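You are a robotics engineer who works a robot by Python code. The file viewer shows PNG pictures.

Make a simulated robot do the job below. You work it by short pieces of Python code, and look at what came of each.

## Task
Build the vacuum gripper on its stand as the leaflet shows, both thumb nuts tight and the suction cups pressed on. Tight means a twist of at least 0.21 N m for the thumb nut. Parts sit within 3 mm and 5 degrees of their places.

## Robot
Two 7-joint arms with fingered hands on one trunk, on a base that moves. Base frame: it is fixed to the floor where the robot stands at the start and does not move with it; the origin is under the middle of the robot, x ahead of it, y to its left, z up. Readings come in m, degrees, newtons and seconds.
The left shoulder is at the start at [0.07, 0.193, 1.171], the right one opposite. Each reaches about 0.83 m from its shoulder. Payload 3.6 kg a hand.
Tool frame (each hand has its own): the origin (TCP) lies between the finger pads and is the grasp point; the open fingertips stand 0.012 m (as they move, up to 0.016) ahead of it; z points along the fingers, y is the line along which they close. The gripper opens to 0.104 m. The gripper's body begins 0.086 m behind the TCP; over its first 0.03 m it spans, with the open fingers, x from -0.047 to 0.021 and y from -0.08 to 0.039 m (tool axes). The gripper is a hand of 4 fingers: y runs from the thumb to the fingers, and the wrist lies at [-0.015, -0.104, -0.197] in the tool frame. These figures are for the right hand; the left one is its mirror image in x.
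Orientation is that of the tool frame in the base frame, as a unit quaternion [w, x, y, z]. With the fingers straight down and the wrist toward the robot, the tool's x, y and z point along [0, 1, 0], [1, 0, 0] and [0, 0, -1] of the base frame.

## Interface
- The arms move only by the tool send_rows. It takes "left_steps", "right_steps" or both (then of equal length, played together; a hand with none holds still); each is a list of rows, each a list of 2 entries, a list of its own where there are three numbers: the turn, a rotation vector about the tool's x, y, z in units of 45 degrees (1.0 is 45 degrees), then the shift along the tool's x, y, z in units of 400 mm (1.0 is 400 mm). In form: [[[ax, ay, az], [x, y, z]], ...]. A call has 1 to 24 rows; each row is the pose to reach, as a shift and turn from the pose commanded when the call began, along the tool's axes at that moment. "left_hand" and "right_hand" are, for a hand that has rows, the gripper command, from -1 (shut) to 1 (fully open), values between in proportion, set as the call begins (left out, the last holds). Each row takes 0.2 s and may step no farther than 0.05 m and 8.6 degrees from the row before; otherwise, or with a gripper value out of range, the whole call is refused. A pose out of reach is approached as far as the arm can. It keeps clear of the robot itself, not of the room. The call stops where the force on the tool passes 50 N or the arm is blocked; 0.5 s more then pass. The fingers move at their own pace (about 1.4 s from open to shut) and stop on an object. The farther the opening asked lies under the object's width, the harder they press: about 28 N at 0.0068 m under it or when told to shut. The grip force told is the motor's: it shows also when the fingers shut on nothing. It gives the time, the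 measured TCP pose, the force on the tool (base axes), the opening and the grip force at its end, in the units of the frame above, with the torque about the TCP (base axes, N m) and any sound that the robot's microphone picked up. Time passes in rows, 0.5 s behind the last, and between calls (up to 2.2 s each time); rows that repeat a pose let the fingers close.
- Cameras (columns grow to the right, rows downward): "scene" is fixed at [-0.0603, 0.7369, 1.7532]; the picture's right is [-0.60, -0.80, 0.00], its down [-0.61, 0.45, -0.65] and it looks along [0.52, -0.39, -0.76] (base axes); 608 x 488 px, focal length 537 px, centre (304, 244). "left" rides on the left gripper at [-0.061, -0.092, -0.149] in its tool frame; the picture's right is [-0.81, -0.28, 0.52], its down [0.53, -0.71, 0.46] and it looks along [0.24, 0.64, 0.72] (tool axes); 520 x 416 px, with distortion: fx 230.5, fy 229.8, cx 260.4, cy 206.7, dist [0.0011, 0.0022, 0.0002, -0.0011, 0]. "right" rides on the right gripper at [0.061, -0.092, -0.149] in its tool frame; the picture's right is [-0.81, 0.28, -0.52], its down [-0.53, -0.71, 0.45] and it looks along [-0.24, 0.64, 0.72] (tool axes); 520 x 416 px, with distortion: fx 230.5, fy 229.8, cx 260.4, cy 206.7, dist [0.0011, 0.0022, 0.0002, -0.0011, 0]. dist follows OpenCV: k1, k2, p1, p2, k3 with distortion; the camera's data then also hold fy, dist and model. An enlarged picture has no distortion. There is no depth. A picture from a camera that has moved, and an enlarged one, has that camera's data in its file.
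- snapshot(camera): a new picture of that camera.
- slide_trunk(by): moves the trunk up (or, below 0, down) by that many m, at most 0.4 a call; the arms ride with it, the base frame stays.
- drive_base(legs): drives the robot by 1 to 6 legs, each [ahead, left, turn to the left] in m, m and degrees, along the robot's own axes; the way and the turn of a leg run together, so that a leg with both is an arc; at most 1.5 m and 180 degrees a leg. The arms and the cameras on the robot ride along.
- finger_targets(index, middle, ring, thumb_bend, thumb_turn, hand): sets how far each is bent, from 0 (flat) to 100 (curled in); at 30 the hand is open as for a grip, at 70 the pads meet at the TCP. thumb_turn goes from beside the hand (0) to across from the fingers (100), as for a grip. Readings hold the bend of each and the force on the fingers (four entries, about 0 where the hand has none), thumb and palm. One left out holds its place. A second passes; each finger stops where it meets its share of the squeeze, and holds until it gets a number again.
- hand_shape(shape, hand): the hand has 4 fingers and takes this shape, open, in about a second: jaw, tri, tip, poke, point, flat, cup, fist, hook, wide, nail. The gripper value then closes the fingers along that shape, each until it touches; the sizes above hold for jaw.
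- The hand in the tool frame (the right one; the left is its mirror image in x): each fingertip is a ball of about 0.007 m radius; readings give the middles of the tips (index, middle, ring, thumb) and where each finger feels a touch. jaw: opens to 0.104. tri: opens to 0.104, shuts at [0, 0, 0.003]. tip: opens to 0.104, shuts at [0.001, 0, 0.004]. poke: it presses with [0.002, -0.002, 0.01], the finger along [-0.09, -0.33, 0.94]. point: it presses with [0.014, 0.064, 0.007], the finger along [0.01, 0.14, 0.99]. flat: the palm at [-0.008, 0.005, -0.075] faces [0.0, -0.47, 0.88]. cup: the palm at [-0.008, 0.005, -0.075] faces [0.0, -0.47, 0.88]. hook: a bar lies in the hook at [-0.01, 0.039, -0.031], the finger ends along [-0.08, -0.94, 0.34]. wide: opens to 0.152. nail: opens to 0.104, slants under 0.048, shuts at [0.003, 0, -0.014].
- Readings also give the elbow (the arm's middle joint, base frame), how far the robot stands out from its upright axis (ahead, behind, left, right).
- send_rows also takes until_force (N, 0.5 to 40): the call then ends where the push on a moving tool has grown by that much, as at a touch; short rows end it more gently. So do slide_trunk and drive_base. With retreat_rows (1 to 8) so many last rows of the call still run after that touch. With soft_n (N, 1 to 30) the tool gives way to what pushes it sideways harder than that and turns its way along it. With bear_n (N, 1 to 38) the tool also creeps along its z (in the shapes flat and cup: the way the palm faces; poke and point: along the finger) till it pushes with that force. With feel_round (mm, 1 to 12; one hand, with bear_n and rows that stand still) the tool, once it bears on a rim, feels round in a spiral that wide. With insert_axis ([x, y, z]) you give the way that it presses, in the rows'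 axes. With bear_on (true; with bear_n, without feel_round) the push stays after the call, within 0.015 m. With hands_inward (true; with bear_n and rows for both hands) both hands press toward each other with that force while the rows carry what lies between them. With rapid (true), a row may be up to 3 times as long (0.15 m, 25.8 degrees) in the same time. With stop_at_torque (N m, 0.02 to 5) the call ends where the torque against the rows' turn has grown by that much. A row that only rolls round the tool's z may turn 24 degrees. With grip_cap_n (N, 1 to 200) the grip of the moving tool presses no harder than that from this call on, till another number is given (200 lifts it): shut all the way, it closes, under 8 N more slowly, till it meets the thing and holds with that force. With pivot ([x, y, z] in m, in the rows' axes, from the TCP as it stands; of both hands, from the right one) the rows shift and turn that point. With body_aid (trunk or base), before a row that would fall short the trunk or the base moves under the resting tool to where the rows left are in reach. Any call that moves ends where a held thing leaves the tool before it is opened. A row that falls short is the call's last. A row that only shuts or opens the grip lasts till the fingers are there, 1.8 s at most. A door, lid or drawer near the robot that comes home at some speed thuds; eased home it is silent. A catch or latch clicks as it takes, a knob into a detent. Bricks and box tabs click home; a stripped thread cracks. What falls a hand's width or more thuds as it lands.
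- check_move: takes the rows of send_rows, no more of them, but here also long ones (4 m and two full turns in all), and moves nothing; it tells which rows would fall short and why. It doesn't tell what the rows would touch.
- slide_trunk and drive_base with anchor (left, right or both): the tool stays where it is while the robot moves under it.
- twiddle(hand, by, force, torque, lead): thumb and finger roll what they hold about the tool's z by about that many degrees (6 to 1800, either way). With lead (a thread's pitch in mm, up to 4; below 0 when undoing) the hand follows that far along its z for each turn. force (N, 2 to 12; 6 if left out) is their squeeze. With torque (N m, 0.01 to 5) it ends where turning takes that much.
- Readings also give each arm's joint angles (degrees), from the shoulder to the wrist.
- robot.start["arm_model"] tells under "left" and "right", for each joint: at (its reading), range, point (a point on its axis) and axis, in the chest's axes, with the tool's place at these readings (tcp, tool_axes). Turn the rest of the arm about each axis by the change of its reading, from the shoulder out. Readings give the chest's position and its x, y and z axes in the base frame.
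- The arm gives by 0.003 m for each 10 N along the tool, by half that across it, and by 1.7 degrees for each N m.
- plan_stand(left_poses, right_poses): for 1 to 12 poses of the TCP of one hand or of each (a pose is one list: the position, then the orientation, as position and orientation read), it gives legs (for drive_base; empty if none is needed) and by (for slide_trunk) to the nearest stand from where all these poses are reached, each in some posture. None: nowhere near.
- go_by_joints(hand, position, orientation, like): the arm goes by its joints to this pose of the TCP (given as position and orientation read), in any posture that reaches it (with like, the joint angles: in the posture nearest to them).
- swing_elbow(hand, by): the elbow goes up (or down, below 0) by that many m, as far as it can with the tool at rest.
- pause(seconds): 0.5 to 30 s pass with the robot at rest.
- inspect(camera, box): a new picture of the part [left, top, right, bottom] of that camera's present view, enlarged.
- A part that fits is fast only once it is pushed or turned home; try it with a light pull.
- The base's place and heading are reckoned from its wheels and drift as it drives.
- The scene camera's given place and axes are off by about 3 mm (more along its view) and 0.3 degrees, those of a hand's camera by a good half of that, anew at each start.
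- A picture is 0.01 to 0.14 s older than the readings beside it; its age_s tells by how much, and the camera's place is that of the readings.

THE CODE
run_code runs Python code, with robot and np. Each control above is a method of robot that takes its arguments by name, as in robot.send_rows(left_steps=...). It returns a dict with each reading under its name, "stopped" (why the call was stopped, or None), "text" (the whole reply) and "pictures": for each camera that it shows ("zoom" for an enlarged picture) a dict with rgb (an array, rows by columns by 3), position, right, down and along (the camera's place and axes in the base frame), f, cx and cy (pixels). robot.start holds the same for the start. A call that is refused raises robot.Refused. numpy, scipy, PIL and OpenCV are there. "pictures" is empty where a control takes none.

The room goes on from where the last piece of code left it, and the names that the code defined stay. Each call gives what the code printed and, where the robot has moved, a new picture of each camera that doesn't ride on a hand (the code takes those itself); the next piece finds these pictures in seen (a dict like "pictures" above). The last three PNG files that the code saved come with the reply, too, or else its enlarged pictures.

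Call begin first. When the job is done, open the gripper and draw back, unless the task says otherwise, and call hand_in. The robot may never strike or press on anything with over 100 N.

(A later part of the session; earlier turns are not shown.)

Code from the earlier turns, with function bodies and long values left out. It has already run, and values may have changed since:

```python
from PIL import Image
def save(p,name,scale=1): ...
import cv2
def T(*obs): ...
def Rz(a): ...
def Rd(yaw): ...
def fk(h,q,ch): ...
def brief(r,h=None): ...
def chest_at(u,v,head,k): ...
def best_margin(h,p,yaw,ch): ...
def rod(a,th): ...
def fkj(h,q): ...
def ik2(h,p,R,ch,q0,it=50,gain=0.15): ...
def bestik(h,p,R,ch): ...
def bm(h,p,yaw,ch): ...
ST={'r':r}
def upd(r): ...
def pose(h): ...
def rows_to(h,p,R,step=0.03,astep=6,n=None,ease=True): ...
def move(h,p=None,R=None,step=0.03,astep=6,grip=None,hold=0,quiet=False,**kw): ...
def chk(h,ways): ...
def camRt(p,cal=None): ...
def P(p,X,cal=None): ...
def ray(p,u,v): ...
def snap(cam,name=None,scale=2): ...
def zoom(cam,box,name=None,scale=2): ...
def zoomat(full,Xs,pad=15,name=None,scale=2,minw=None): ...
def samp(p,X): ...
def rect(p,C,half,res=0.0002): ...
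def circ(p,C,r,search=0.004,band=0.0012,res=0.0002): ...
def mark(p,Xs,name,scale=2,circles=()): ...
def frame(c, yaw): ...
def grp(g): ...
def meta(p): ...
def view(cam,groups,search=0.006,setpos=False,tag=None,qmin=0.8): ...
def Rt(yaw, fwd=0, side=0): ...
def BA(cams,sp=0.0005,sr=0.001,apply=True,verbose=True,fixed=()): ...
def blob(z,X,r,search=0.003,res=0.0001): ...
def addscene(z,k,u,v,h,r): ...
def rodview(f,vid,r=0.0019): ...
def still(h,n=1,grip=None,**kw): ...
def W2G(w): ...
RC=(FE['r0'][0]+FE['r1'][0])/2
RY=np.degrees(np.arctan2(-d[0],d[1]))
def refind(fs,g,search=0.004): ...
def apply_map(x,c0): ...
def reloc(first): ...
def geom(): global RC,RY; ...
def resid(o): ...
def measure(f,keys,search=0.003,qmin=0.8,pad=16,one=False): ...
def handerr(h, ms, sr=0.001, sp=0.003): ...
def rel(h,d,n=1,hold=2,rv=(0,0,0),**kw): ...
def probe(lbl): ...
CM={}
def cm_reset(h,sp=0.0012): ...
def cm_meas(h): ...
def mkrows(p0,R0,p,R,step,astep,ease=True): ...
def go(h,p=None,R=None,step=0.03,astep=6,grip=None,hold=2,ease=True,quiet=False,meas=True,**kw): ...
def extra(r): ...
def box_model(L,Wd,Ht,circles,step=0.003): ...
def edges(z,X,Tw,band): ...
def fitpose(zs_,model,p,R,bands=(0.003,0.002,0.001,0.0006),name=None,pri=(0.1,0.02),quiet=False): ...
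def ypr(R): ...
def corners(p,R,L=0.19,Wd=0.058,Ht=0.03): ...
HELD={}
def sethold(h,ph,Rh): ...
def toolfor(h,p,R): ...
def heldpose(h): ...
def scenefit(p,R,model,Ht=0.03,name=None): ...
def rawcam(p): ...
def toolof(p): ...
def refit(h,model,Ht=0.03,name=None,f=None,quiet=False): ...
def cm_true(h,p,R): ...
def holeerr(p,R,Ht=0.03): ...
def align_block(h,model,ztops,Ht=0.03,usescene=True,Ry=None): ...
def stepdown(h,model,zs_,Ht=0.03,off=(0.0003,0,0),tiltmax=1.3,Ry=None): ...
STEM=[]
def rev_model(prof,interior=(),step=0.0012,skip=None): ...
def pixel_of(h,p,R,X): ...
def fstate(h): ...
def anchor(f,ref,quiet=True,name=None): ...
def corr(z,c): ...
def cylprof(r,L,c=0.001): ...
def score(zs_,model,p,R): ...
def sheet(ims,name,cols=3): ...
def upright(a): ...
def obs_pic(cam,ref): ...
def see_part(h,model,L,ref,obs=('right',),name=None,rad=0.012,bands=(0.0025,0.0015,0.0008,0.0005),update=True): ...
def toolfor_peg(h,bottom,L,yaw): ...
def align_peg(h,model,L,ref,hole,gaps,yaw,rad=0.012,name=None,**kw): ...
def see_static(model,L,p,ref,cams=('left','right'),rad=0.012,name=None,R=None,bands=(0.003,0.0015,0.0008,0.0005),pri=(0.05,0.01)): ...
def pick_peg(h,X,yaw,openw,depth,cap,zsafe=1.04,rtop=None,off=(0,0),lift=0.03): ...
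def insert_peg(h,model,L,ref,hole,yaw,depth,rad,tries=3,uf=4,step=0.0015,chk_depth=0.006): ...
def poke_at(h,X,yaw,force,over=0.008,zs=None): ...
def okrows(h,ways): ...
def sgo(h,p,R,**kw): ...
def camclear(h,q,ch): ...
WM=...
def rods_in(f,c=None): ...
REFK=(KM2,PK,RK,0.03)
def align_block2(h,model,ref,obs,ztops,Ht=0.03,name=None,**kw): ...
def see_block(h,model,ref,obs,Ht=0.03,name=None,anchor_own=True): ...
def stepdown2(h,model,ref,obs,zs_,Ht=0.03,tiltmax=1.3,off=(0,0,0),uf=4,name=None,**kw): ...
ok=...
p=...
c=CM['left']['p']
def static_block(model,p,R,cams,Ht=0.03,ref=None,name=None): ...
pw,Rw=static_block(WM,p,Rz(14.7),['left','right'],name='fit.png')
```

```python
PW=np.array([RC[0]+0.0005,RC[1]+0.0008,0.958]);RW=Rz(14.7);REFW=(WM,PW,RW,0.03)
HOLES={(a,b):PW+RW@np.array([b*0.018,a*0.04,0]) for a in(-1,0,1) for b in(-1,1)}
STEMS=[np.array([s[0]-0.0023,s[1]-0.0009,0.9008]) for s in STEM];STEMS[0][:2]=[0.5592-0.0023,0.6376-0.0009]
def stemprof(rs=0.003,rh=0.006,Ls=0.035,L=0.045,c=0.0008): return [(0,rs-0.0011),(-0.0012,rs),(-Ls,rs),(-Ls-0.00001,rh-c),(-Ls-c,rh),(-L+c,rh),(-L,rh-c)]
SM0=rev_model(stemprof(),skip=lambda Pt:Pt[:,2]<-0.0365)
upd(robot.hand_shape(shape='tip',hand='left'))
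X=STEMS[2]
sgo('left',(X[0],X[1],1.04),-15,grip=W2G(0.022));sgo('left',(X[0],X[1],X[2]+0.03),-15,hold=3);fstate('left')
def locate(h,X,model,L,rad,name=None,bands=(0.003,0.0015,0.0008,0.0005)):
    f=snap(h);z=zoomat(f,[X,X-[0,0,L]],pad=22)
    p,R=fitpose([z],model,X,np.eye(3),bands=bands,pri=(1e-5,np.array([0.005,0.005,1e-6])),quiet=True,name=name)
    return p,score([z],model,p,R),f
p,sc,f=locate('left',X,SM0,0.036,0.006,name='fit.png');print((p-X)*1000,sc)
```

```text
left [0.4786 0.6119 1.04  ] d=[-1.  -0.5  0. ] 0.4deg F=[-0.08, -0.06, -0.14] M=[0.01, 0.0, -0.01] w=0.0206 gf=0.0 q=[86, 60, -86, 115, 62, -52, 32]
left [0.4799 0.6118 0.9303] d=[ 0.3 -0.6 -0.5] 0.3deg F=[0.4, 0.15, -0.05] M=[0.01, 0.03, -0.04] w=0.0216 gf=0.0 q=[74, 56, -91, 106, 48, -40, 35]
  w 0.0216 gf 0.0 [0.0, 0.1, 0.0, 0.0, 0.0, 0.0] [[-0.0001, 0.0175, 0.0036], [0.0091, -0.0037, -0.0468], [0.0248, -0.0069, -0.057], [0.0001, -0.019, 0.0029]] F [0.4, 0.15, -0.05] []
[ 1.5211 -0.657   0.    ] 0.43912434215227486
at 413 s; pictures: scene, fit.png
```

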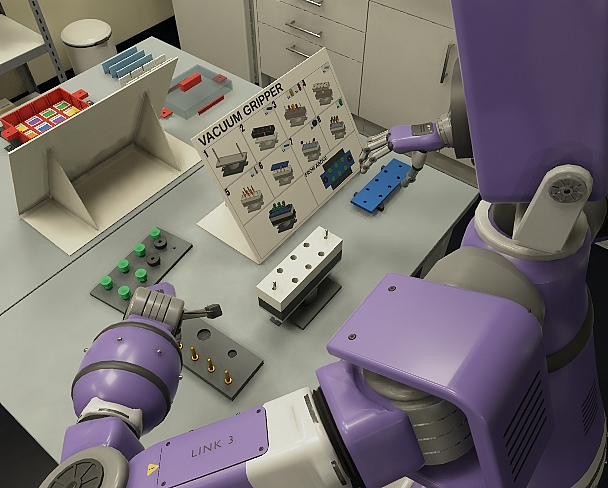

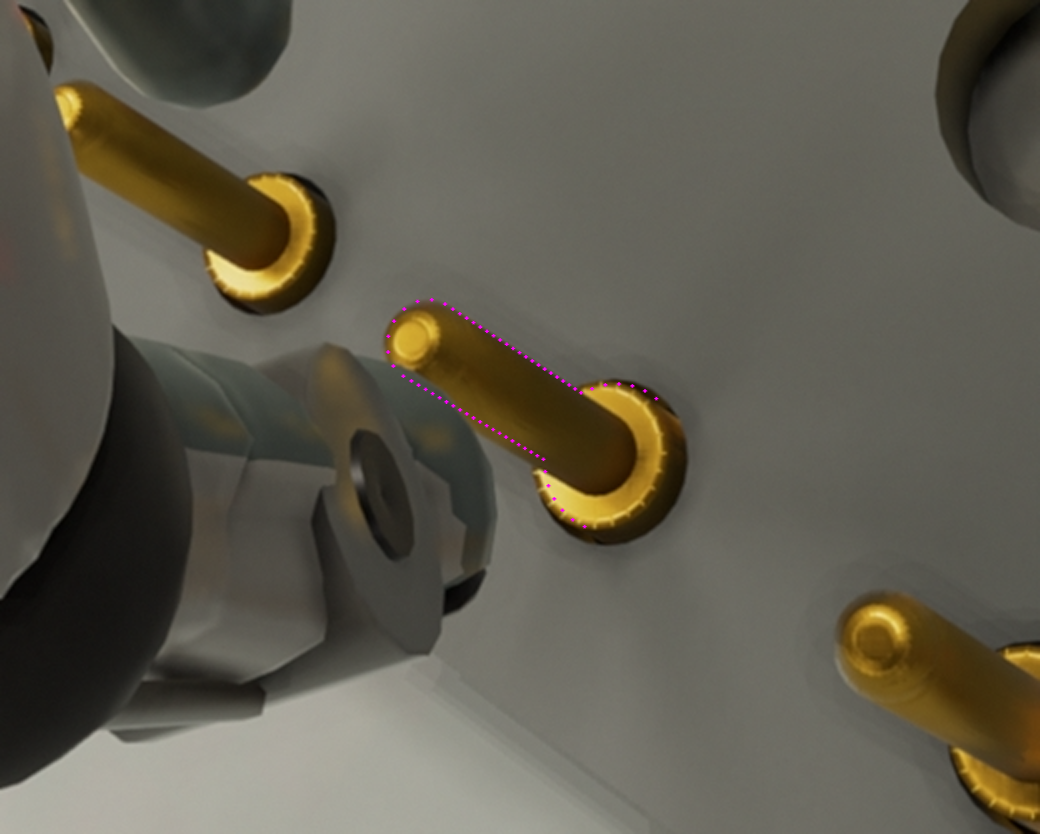

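```python
def pinch_pick(h,X,yaw,openw,depth,cap,model,L,zsafe=1.04,tol=(0.0006,0.0013),lift=0.022,pre=True,tries=7):
    X=np.array(X,float)
    if pre:
        sgo(h,(X[0],X[1],zsafe),yaw,grip=W2G(openw),quiet=True)
        sgo(h,(X[0],X[1],X[2]+0.03),yaw,step=0.025,hold=3,quiet=True)
    p,sc,f=locate(h,X,model,L,0.006,name='pre.png');print('  seen',((p-X)*1000).round(1),round(sc,2))
    if sc<0.2 or np.linalg.norm(p-X)>0.004: print('NOT WHERE EXPECTED');return False
    ests=[X,p];tips=np.array(ST['r'][h+'_fingertips']);mid=(tips[0]+tips[3])/2;mid[2]=0
    go(h,np.mean(ests,0)+[0,0,0.012]-Rd(yaw)@mid,yaw,step=0.01,quiet=True)
    for t in range(tries):
        Xm=np.mean(ests,0);tp=Xm-Rd(yaw)@mid-[0,0,depth+(0.0014 if t%2 else 0)-0.0007]
        r=go(h,tp,yaw,step=0.008,until_force=3,quiet=True,hold=3)
        if r['stopped']: return False
        p,sc,f=locate(h,Xm,model,L,0.006,bands=(0.0025,0.0012,0.0006),name='pre2.png');pt,Rt_=toolof(f);o=Rt_.T@(p-pt)
        print('   in tool',((o-mid)*1000).round(1),round(sc,2))
        if sc>0.15: ests.append(p)
        if abs(o[0]-mid[0])<tol[0] and abs(o[1]-mid[1])<tol[1] and sc>0.15: break
    still(h,3,-1,grip_cap_n=cap);fstate(h)
    HELD[h]=(o,Rt_.T)
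    r=go(h,CM[h]['p']+[0,0,lift],None,step=0.004,quiet=True,until_force=6);fstate(h)
    if r['stopped']: return False
    c=CM[h]['p'];go(h,(c[0],c[1],zsafe),None,quiet=True);return True
SM0=rev_model(stemprof(rs=0.0033,rh=0.0061),skip=lambda Pt:Pt[:,2]<-0.0365)
Y=HOLES[(-1,1)]
if pinch_pick('left',STEMS[2],-15,0.022,0.005,8,SM0,0.036,pre=False):
    sgo('left',(Y[0],Y[1],1.05),-15,quiet=True)
    go('left',(Y[0],Y[1],1.02),-15,hold=3);fstate('left')
    f=snap('left');fo=snap('right');p,R=heldpose('left')
    za2=corr(zoomat(f,[p,p-[0,0,0.045]],pad=20,name='a.png'),anchor(f,REFW,quiet=False));zo2=corr(zoomat(fo,[p,p-[0,0,0.045]],pad=12,name='b.png'),anchor(fo,REFW,quiet=False))
```

```text
seen [ 1.3 -0.4  0. ] 0.48
   in tool [ 1.7  1.  -4.3] 0.6
   in tool [ 0.9  0.5 -6.5] 0.66
   in tool [ 1.2  1.1 -3.5] 0.57
   in tool [ 1.1  0.7 -6.5] 0.65
   in tool [ 1.4  0.8 -4.7] 0.57
   in tool [ 0.4 -0.1 -7.2] 0.73
  w 0.0041 gf 3.5 [2.4, 0.1, 0.1, 0.1, 2.5, 0.0] [[-0.001, 0.0089, 0.0034], [0.0093, -0.0029, -0.0534], [0.025, -0.0064, -0.063], [-0.0007, -0.0076, 0.0027]] F [0.12, -0.06, 0.03] []
left [0.4812 0.6125 0.9058] d=[  0.1   0.3 -11.3] 0.0deg F=[-0.2, -0.1, -0.1] M=[-0.01, -0.02, 0.0] w=0.0001 gf=5.4 q=[72, 54, -92, 103, 45, -38, 37] STOP: stopped in row 6 (left hand): the held thing left the tool; the commanded pose is now the measured one
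  w 0.0001 gf 5.4 [0.1, 0.0, 0.0, 0.0, 0.0, 0.1] [[-0.0006, 0.0056, 0.0052], [0.0087, -0.003, -0.0473], [0.0249, -0.0069, -0.0552], [0.0, -0.0064, 0.0043]] F [-0.2, -0.1, -0.1] ['stopped in row 6 (left hand): the held thing left the tool; the commanded pose is now the measured one']
at 424 s; pictures: scene, pre.png, pre2.png
```

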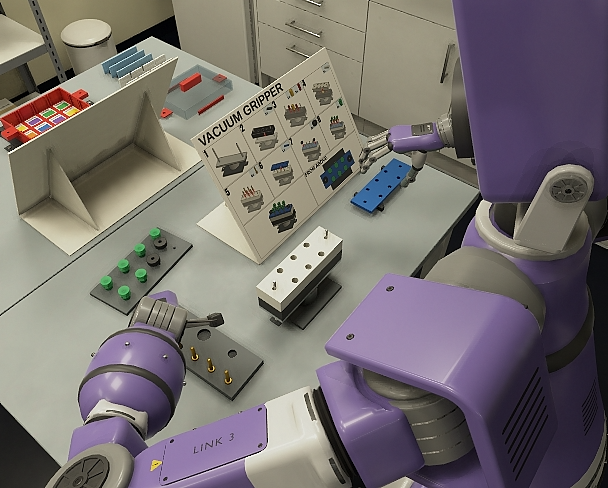

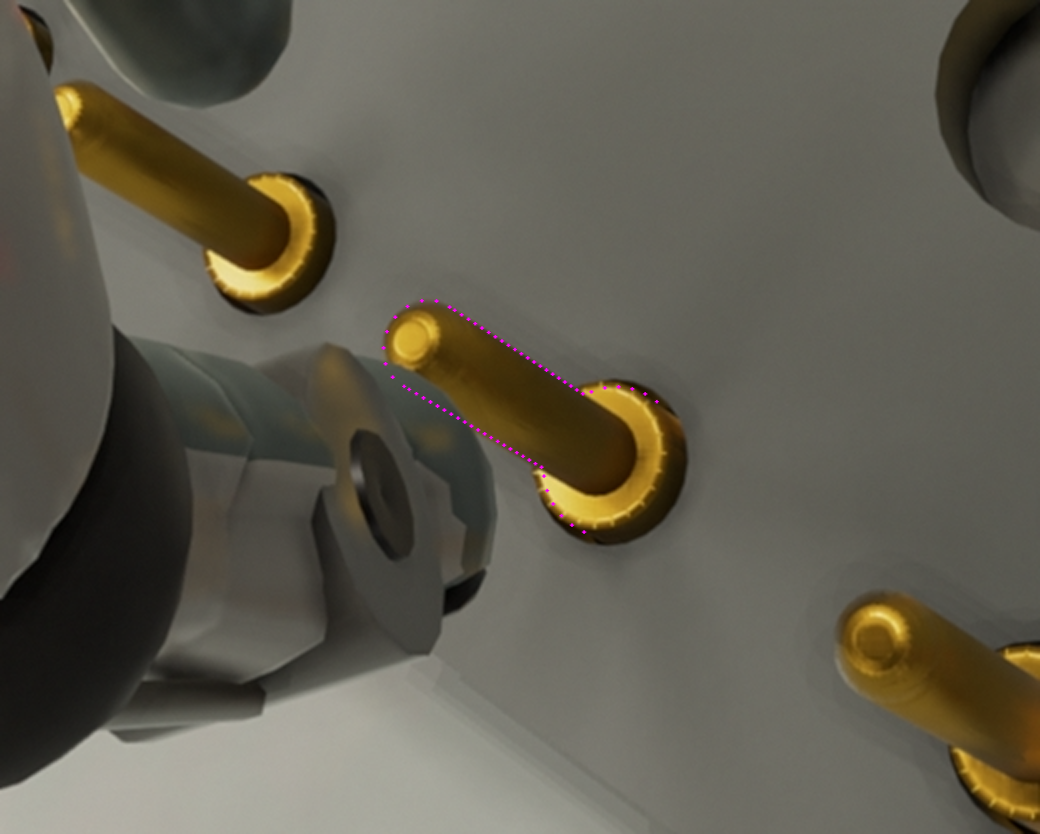

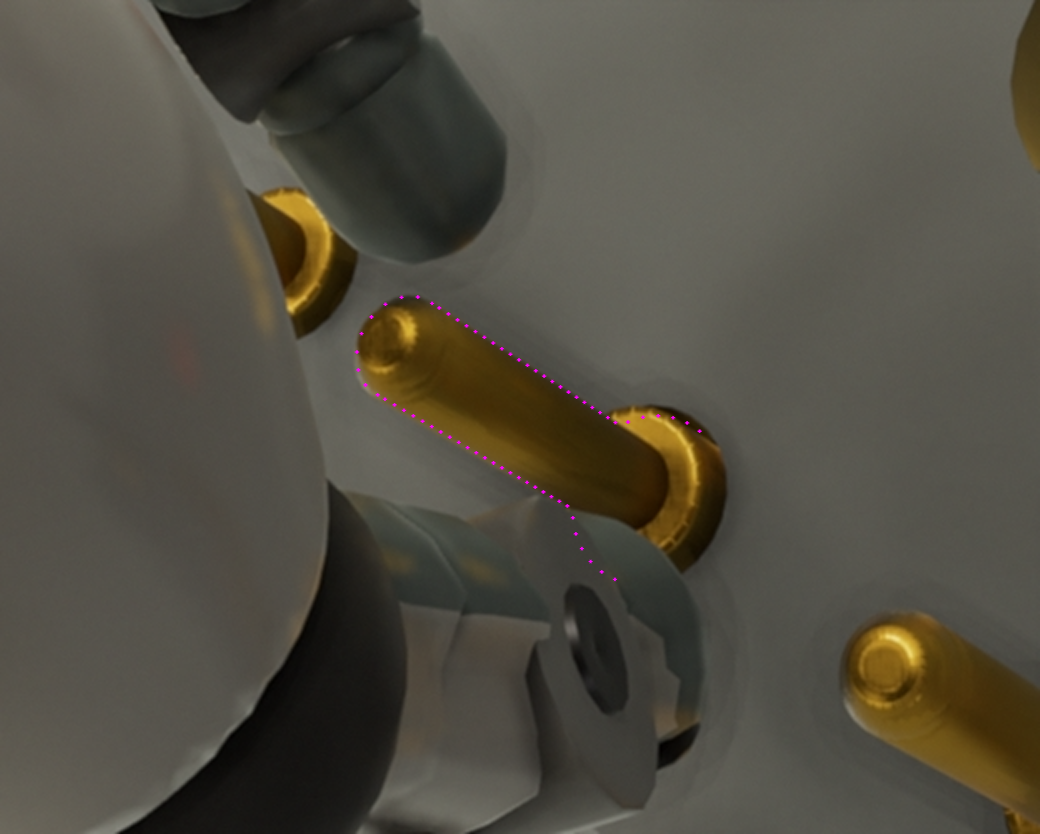

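```python
f=snap('left');X=STEMS[2]
zoomat(f,[X,X-[0,0,0.04]],pad=30,name='a.png');save(f,'l.png',1.5)
fo=snap('right');zoomat(fo,[X,X-[0,0,0.04]],pad=12,name='b.png')
```

```text
at 425 s; pictures: a.png, l.png, b.png
```

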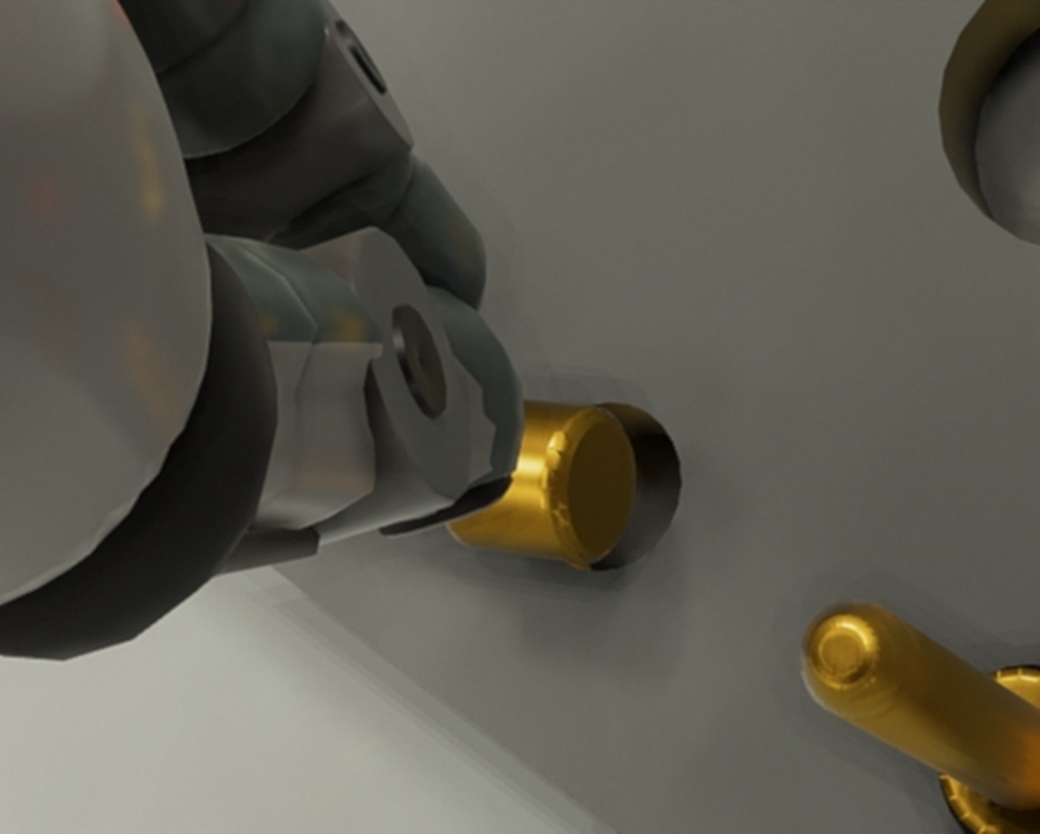

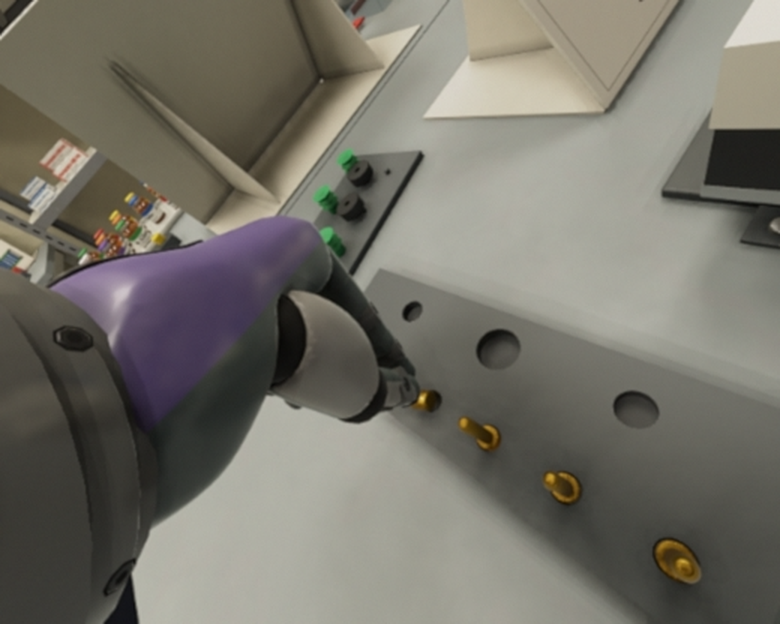

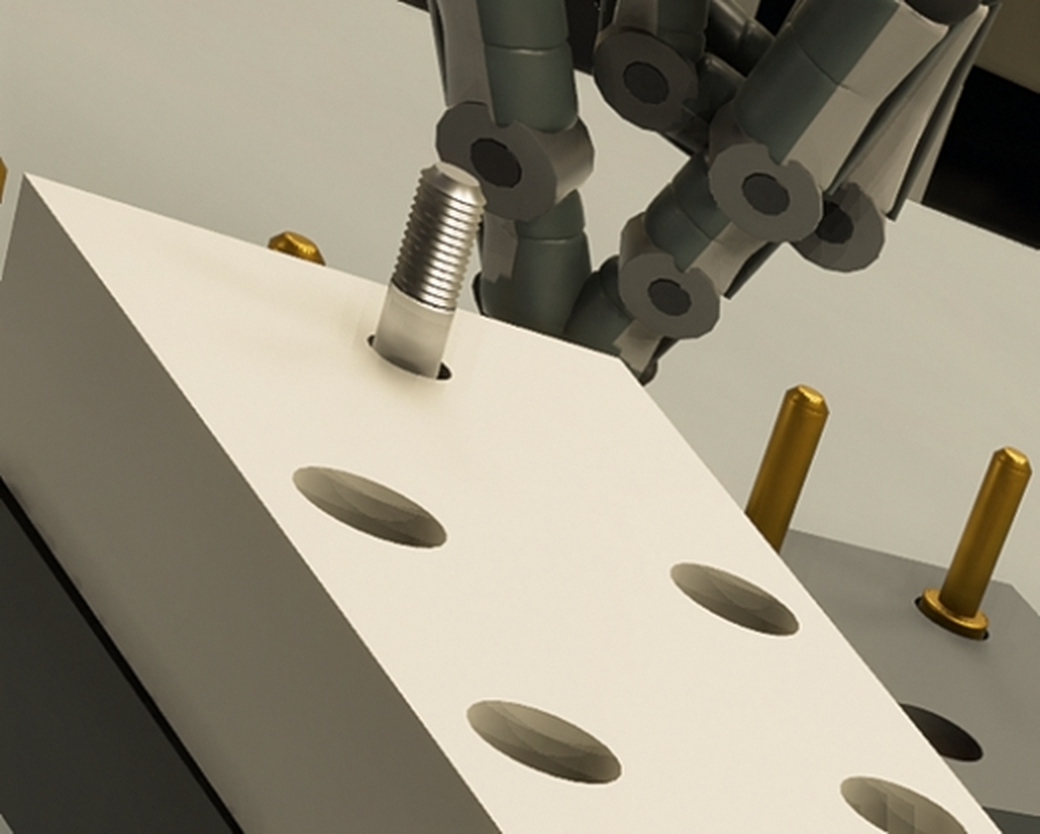

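```python
c=CM['left']['p'];go('left',(c[0],c[1],0.96),None,step=0.015)
go('left',(0.47,0.66,0.96),-15,grip=W2G(0.03),hold=3)
f=snap('left');z1=zoomat(f,[(0.48,0.61,0.865),(0.48,0.66,0.865)],pad=20,name='a.png')
go('left',(0.56,0.72,0.98),-25,hold=3)
f=snap('left');z2=zoomat(f,[(0.48,0.61,0.865),(0.48,0.66,0.865)],pad=20,name='b.png')
fs=snap('scene');z3=zoomat(fs,[(0.48,0.61,0.865),(0.48,0.66,0.865)],pad=20,name='c.png')
```

```text
left [0.4812 0.6121 0.9605] d=[ 0.  -0.4  0.5] 0.0deg F=[-0.11, 0.24, 0.28] M=[0.01, 0.02, -0.03] w=0.0001 gf=8.2 q=[78, 57, -90, 109, 51, -44, 34]
left [0.4693 0.6587 0.9593] d=[-0.7 -1.3 -0.7] 0.0deg F=[0.07, 0.31, 0.28] M=[0.0, -0.01, 0.0] w=0.0268 gf=0.1 q=[78, 63, -90, 107, 59, -39, 25]
left [0.5596 0.7185 0.9804] d=[-0.4 -1.5  0.4] 0.3deg F=[0.4, -0.16, 0.18] M=[0.01, 0.0, -0.01] w=0.0268 gf=0.0 q=[82, 50, -86, 73, 97, -43, -24]
at 429 s; pictures: scene, a.png, b.png, c.png
```

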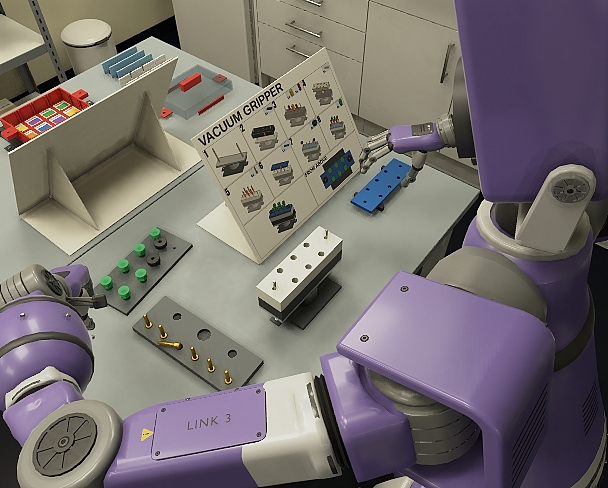

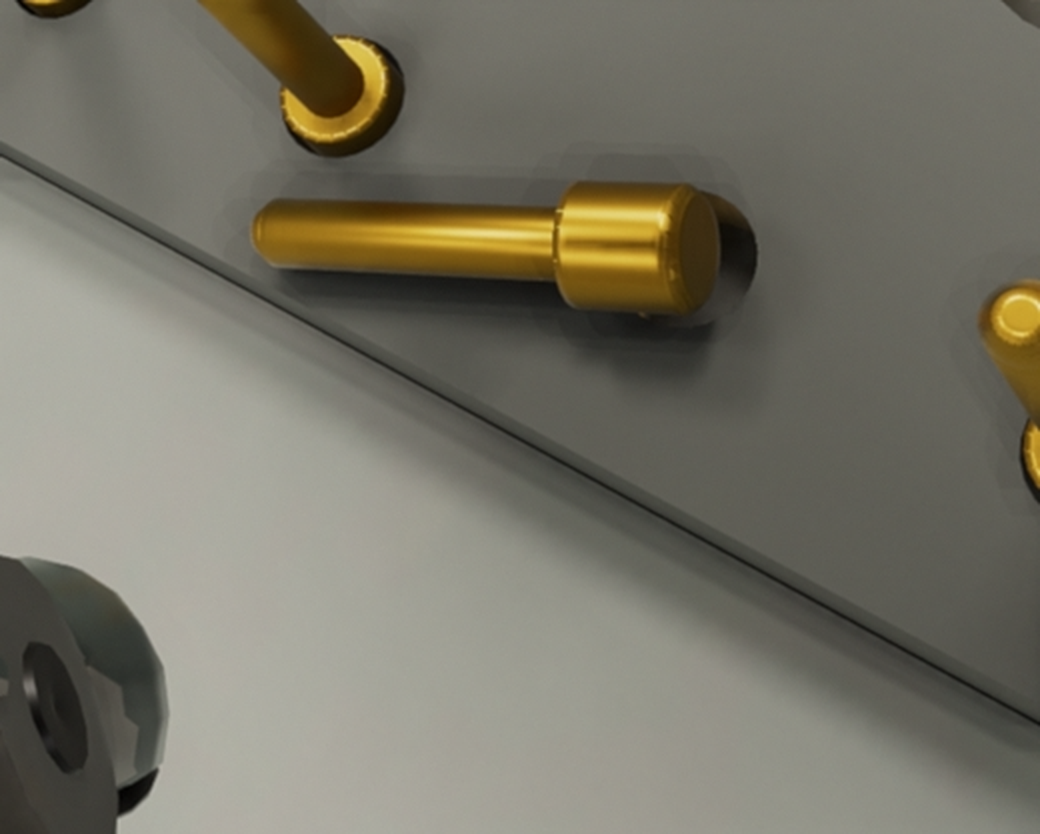

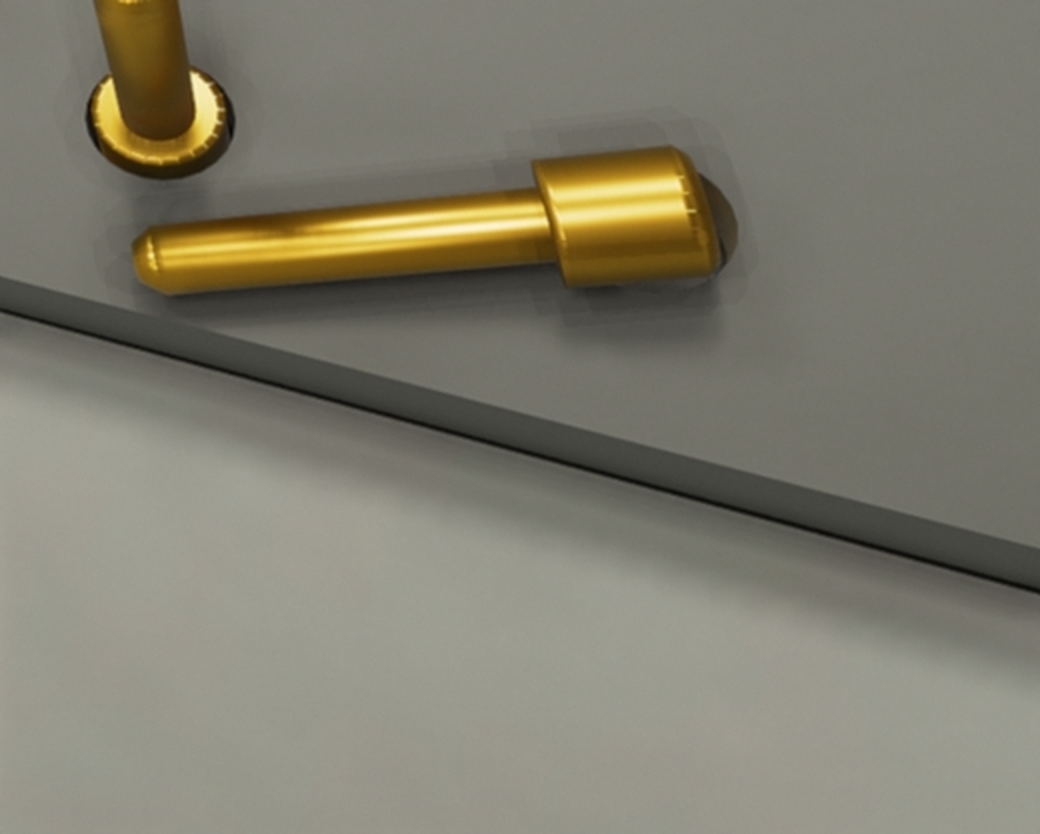

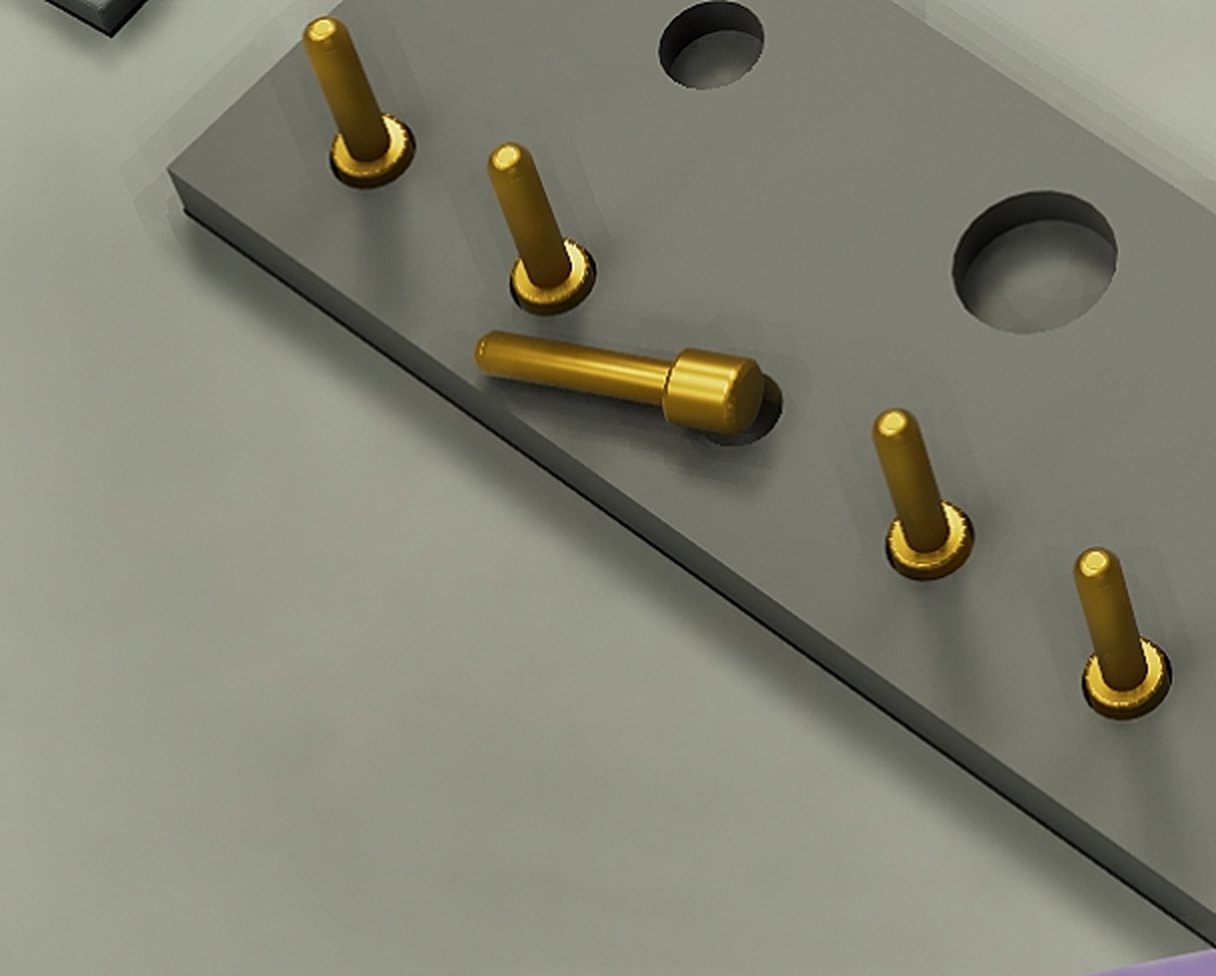

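```python
A_=T((z1,255,232),(z2,135,261),(z3,478,352));B_=T((z1,692,248),(z3,742,394));print(A_,B_,np.linalg.norm(A_[0]-B_[0]))
ax=A_[0]-B_[0];ax/=np.linalg.norm(ax);R0_=upright(ax).T
def stemprof(rs=0.00325,rh=0.006,Ls=0.035,L=0.047,c=0.001,ct=0.0015): return [(0,rs-ct),(-ct,rs),(-Ls,rs),(-Ls-0.00001,rh-0.0003),(-Ls-0.0003,rh),(-L+c,rh),(-L,rh-c)]
best=[]
for rs in(0.00325,0.0035):
  for Ls,L in((0.033,0.045),(0.034,0.046),(0.035,0.046),(0.035,0.047),(0.034,0.045)):
    m=rev_model(stemprof(rs=rs,Ls=Ls,L=L));p2,R2=fitpose([z3],m,A_[0],R0_,quiet=True,bands=(0.002,0.001,0.0006),pri=(0.02,np.array([.002,.002,.0001])));best.append((score([z3],m,p2,R2),rs,Ls,L,p2,R2))
best.sort(key=lambda b:-b[0]);print([(round(float(b[0]),2),)+b[1:4] for b in best[:6]])
_,rs,Ls,LS,pl,Rl=best[0];SM=rev_model(stemprof(rs=rs,Ls=Ls,L=LS));pl,Rl=fitpose([z3],SM,pl,Rl,name='fit.png',pri=(0.02,np.array([.002,.002,.0001])));print(pl,Rl[:,2])
def tipsmark(h,name,pad=25):
    f=snap(h);pt,Rt_=toolof(f);tips=[pt+Rt_@np.array(t) for t in ST['r'][h+'_fingertips']]
    z=zoomat(f,[tips[0],tips[3]],pad=pad);im=mark(z,tips+[pt],None);Rc,tc=camRt(z)
    for t in tips: u,v=P(z,t)*2;cv2.circle(im,(int(u),int(v)),int(2*z['f']*0.007/((t-tc)@Rc[:,2])),(0,255,255),1,cv2.LINE_AA)
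    Image.fromarray(im).save(name);return z
fstate('left');tipsmark('left','a.png');
```

```text
(array([0.5122, 0.6408, 0.8675]), [0.45, 0.32, 0.48]) (array([0.4758, 0.6125, 0.8749]), [0.02, 0.02]) 0.04671036038036419
[(0.51, 0.0035, 0.035, 0.046), (0.46, 0.0035, 0.034, 0.046), (0.44, 0.0035, 0.033, 0.045), (0.44, 0.0035, 0.035, 0.047), (0.43, 0.00325, 0.035, 0.046), (0.4, 0.0035, 0.034, 0.045)]
fit: 91/104 inliers, rms 0.079 mm
[0.5115 0.6401 0.8674] [ 0.7789  0.6131 -0.1325]
  w 0.0268 gf 0.0 [0.0, 0.1, 0.0, 0.1, 0.0, 0.0] [[0.0004, 0.0222, 0.0038], [0.0094, -0.0038, -0.0474], [0.0242, -0.0069, -0.0546], [0.0, -0.0238, 0.0025]] F [0.4, -0.16, 0.18] []
at 429 s; pictures: fit.png, a.png
```

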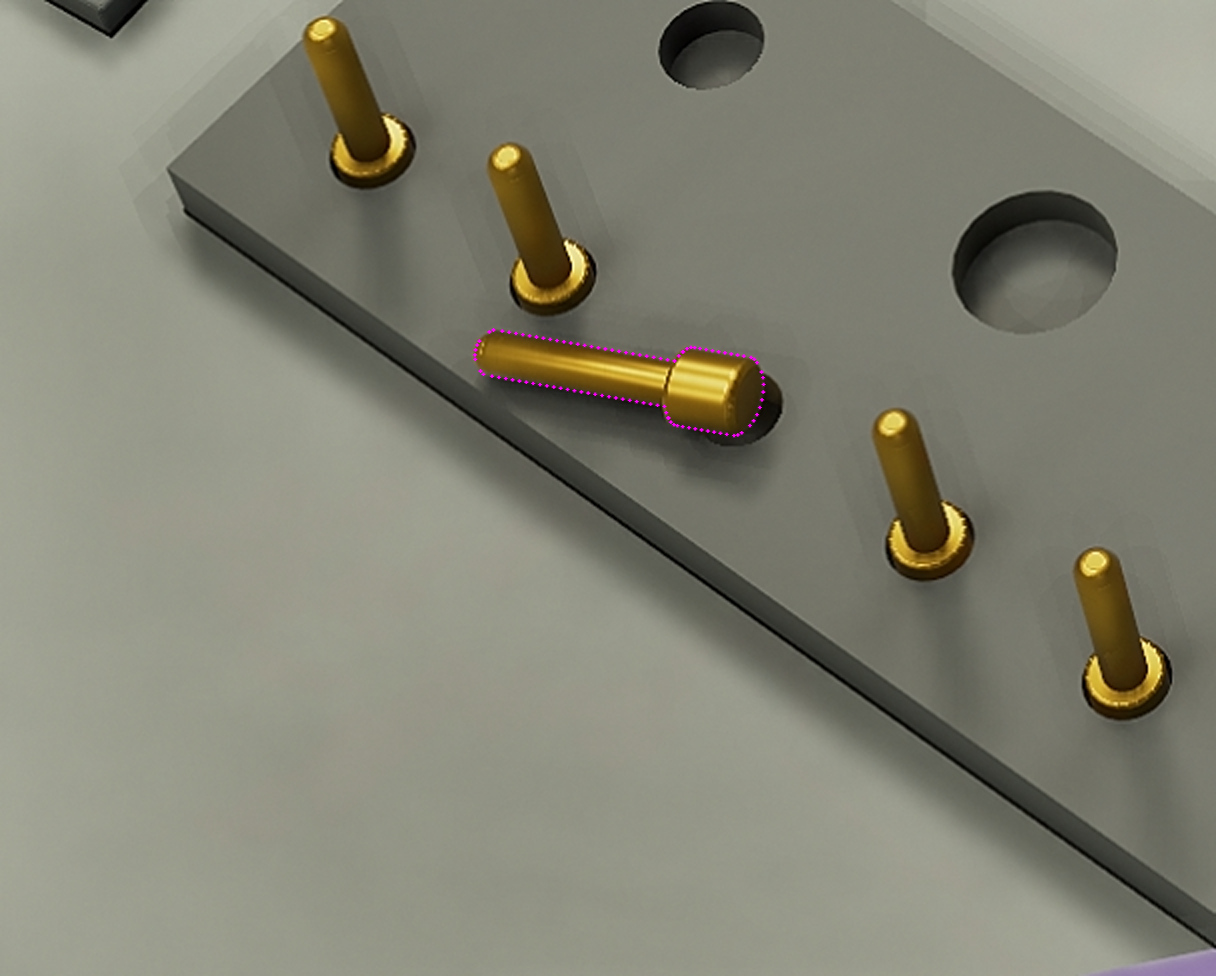

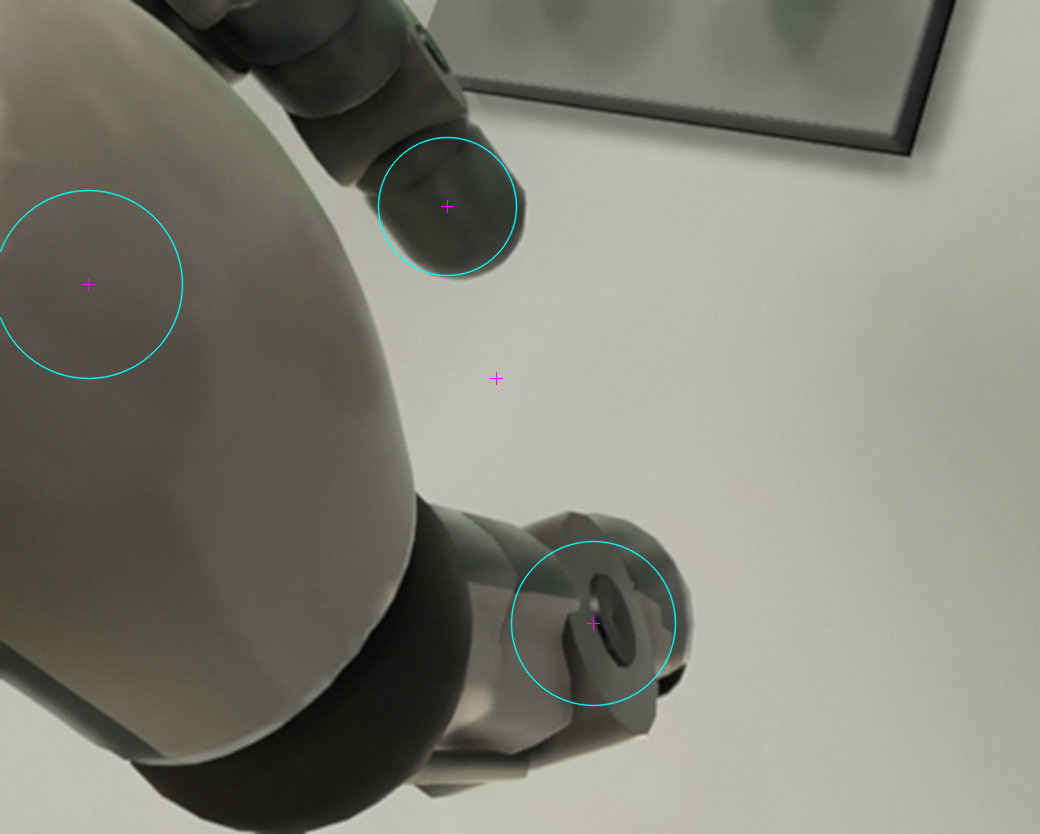

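```python
LS=0.046;SPF=stemprof(rs=0.0035,Ls=0.035,L=LS);SM=rev_model(SPF);SM0=rev_model(SPF,skip=lambda Pt:Pt[:,2]<-0.0365)
def tri_grip(h,X,yaw,openw,depth,cap,model,L,y0,zsafe=1.04,tol=(0.0009,0.0012),tries=6,pre=True):
    X=np.array(X,float);mid=np.array([0,y0,0])
    if pre:
        sgo(h,X-Rd(yaw)@mid+[0,0,zsafe-X[2]],yaw,grip=W2G(openw),quiet=True)
        sgo(h,X-Rd(yaw)@mid+[0,0,0.03],yaw,step=0.025,hold=3,quiet=True)
    p,sc,f=locate(h,X,model,L,0.006,name='pre.png');print('  seen',((p-X)*1000).round(1),round(sc,2))
    if sc<0.2 or np.linalg.norm(p-X)>0.004: print('NOT WHERE EXPECTED');return False
    ests=[X,p]
    go(h,np.mean(ests,0)+[0,0,0.014]-Rd(yaw)@mid,yaw,step=0.01,quiet=True)
    for t in range(tries):
        Xm=np.mean(ests,0);tp=Xm-Rd(yaw)@mid-[0,0,depth+(0.0014 if t%2 else 0)-0.0007]
        r=go(h,tp,yaw,step=0.008,until_force=3,quiet=True,hold=3)
        if r['stopped']: return False
        p,sc,f=locate(h,Xm,model,L,0.006,bands=(0.0025,0.0012,0.0006),name='pre.png');pt,Rt_=toolof(f);o=Rt_.T@(p-pt)
        print('   in tool',((o-mid)*1000).round(1),round(sc,2))
        if sc>0.15: ests.append(p)
        if abs(o[0]-mid[0])<tol[0] and abs(o[1]-mid[1])<tol[1] and sc>0.15: break
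    still(h,3,-1,grip_cap_n=cap);fstate(h)
    HELD[h]=(o,Rt_.T);return True
sgo('left',(0.46,0.63,1.0),-15,quiet=True)
upd(robot.hand_shape(shape='tri',hand='left'))
ok=tri_grip('left',STEMS[4],-15,0.022,0.006,4,SM0,0.036,0.002,zsafe=1.0)
still('left',5);fstate('left')
tipsmark('left','a.png');
```

```text
seen [ 0.2  1.2 -0. ] 0.47
   in tool [ 0.4 -0.9 -6.8] 0.38
  w 0.0 gf 3.0 [1.7, 1.7, 0.0, 0.0, 2.2, 0.0] [[-0.0089, 0.0029, 0.0034], [0.0081, 0.0057, 0.003], [0.0249, -0.0061, -0.0611], [0.0005, -0.0095, 0.0032]] F [0.05, -0.03, -0.22] []
  w 0.0 gf 2.6 [1.7, 1.8, 0.0, 0.0, 2.2, 0.0] [[-0.0089, 0.0029, 0.0034], [0.0081, 0.0057, 0.003], [0.0254, -0.0058, -0.0611], [0.0005, -0.0095, 0.0032]] F [-0.19, -0.26, 0.0] []
at 441 s; pictures: scene, pre.png, a.png
```

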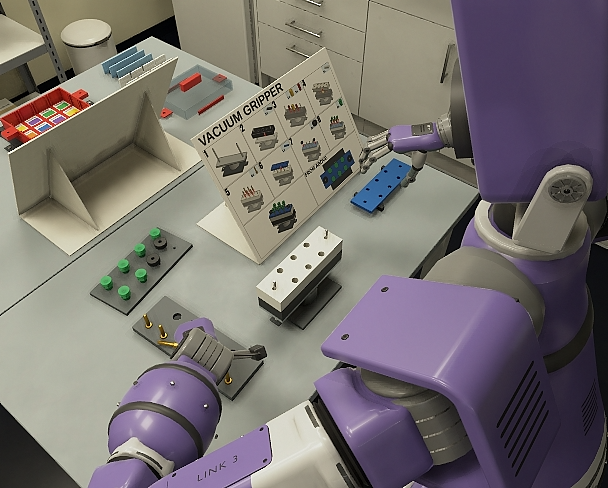

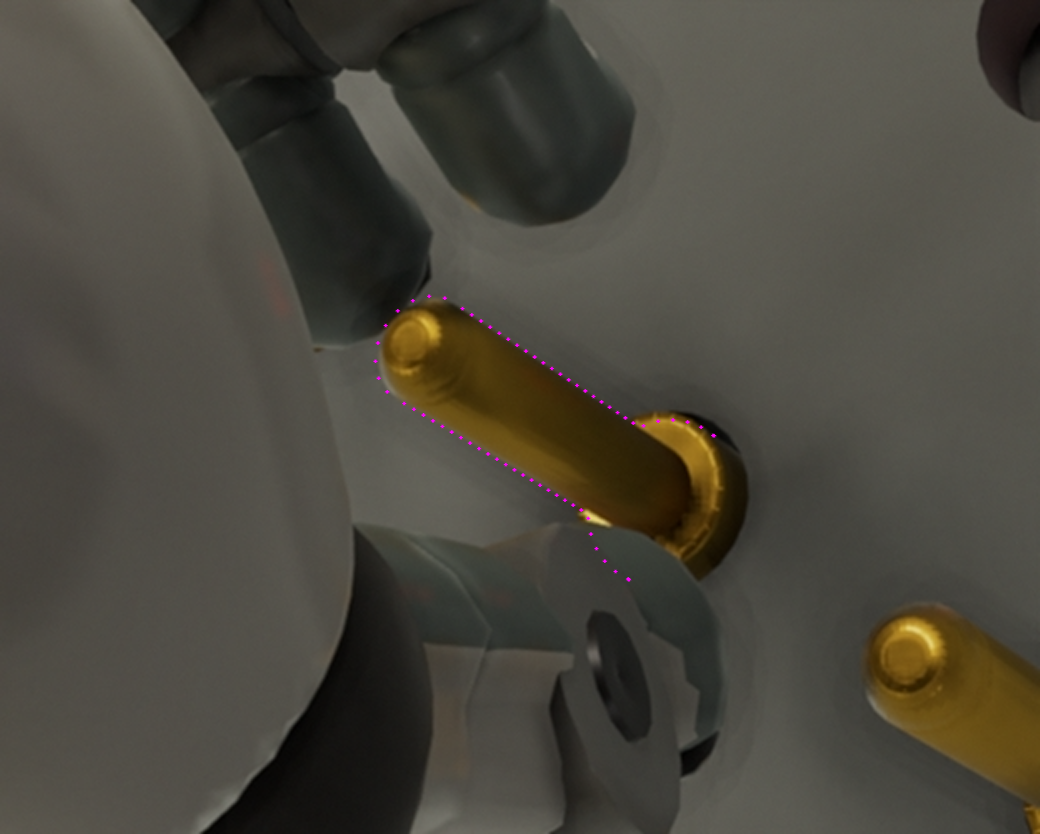

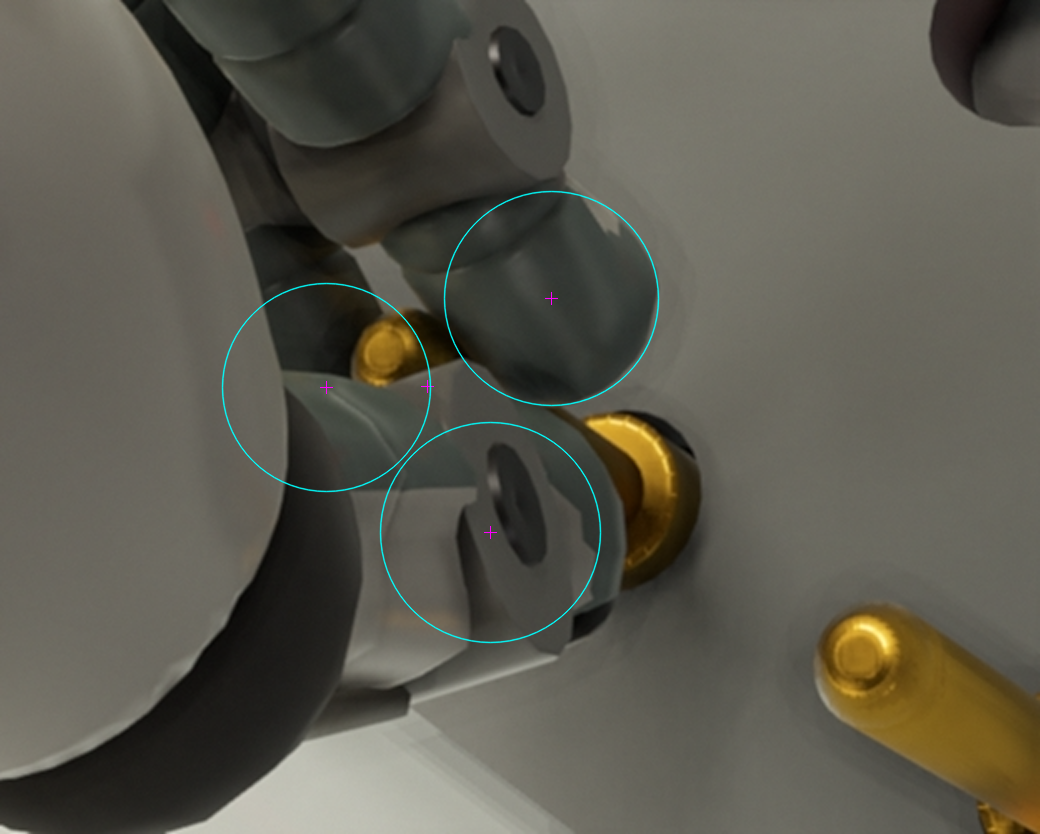

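```python
ims=[]
for dz in (0.004,0.004,0.008):
    r=go('left',CM['left']['p']+[0,0,dz],None,step=0.002,quiet=True,hold=3);fstate('left')
    f=snap('left');pt,Rt_=toolof(f);ims.append(zoomat(f,[pt,pt-[0,0,0.04]],pad=20)['rgb'])
    if r['stopped']: break
sheet(ims,'s.png')
```

```text
w 0.0 gf 3.1 [1.8, 1.8, 0.1, 0.1, 2.1, 0.1] [[-0.0089, 0.0029, 0.0034], [0.0081, 0.0057, 0.003], [0.0254, -0.0058, -0.0611], [0.0005, -0.0095, 0.0032]] F [-0.04, -0.24, -0.18] []
  w 0.0 gf 2.4 [1.7, 1.8, 0.0, 0.0, 2.2, 0.1] [[-0.0089, 0.0029, 0.0034], [0.0081, 0.0057, 0.003], [0.0254, -0.0058, -0.0611], [0.0005, -0.0095, 0.0032]] F [0.07, -0.07, 0.26] []
  w 0.0 gf 3.2 [1.6, 1.8, 0.0, 0.0, 2.2, 0.0] [[-0.0089, 0.0029, 0.0034], [0.0081, 0.0057, 0.003], [0.0254, -0.0058, -0.0611], [0.0005, -0.0095, 0.0032]] F [0.37, 0.46, -0.11] []
at 445 s; pictures: scene, s.png
```

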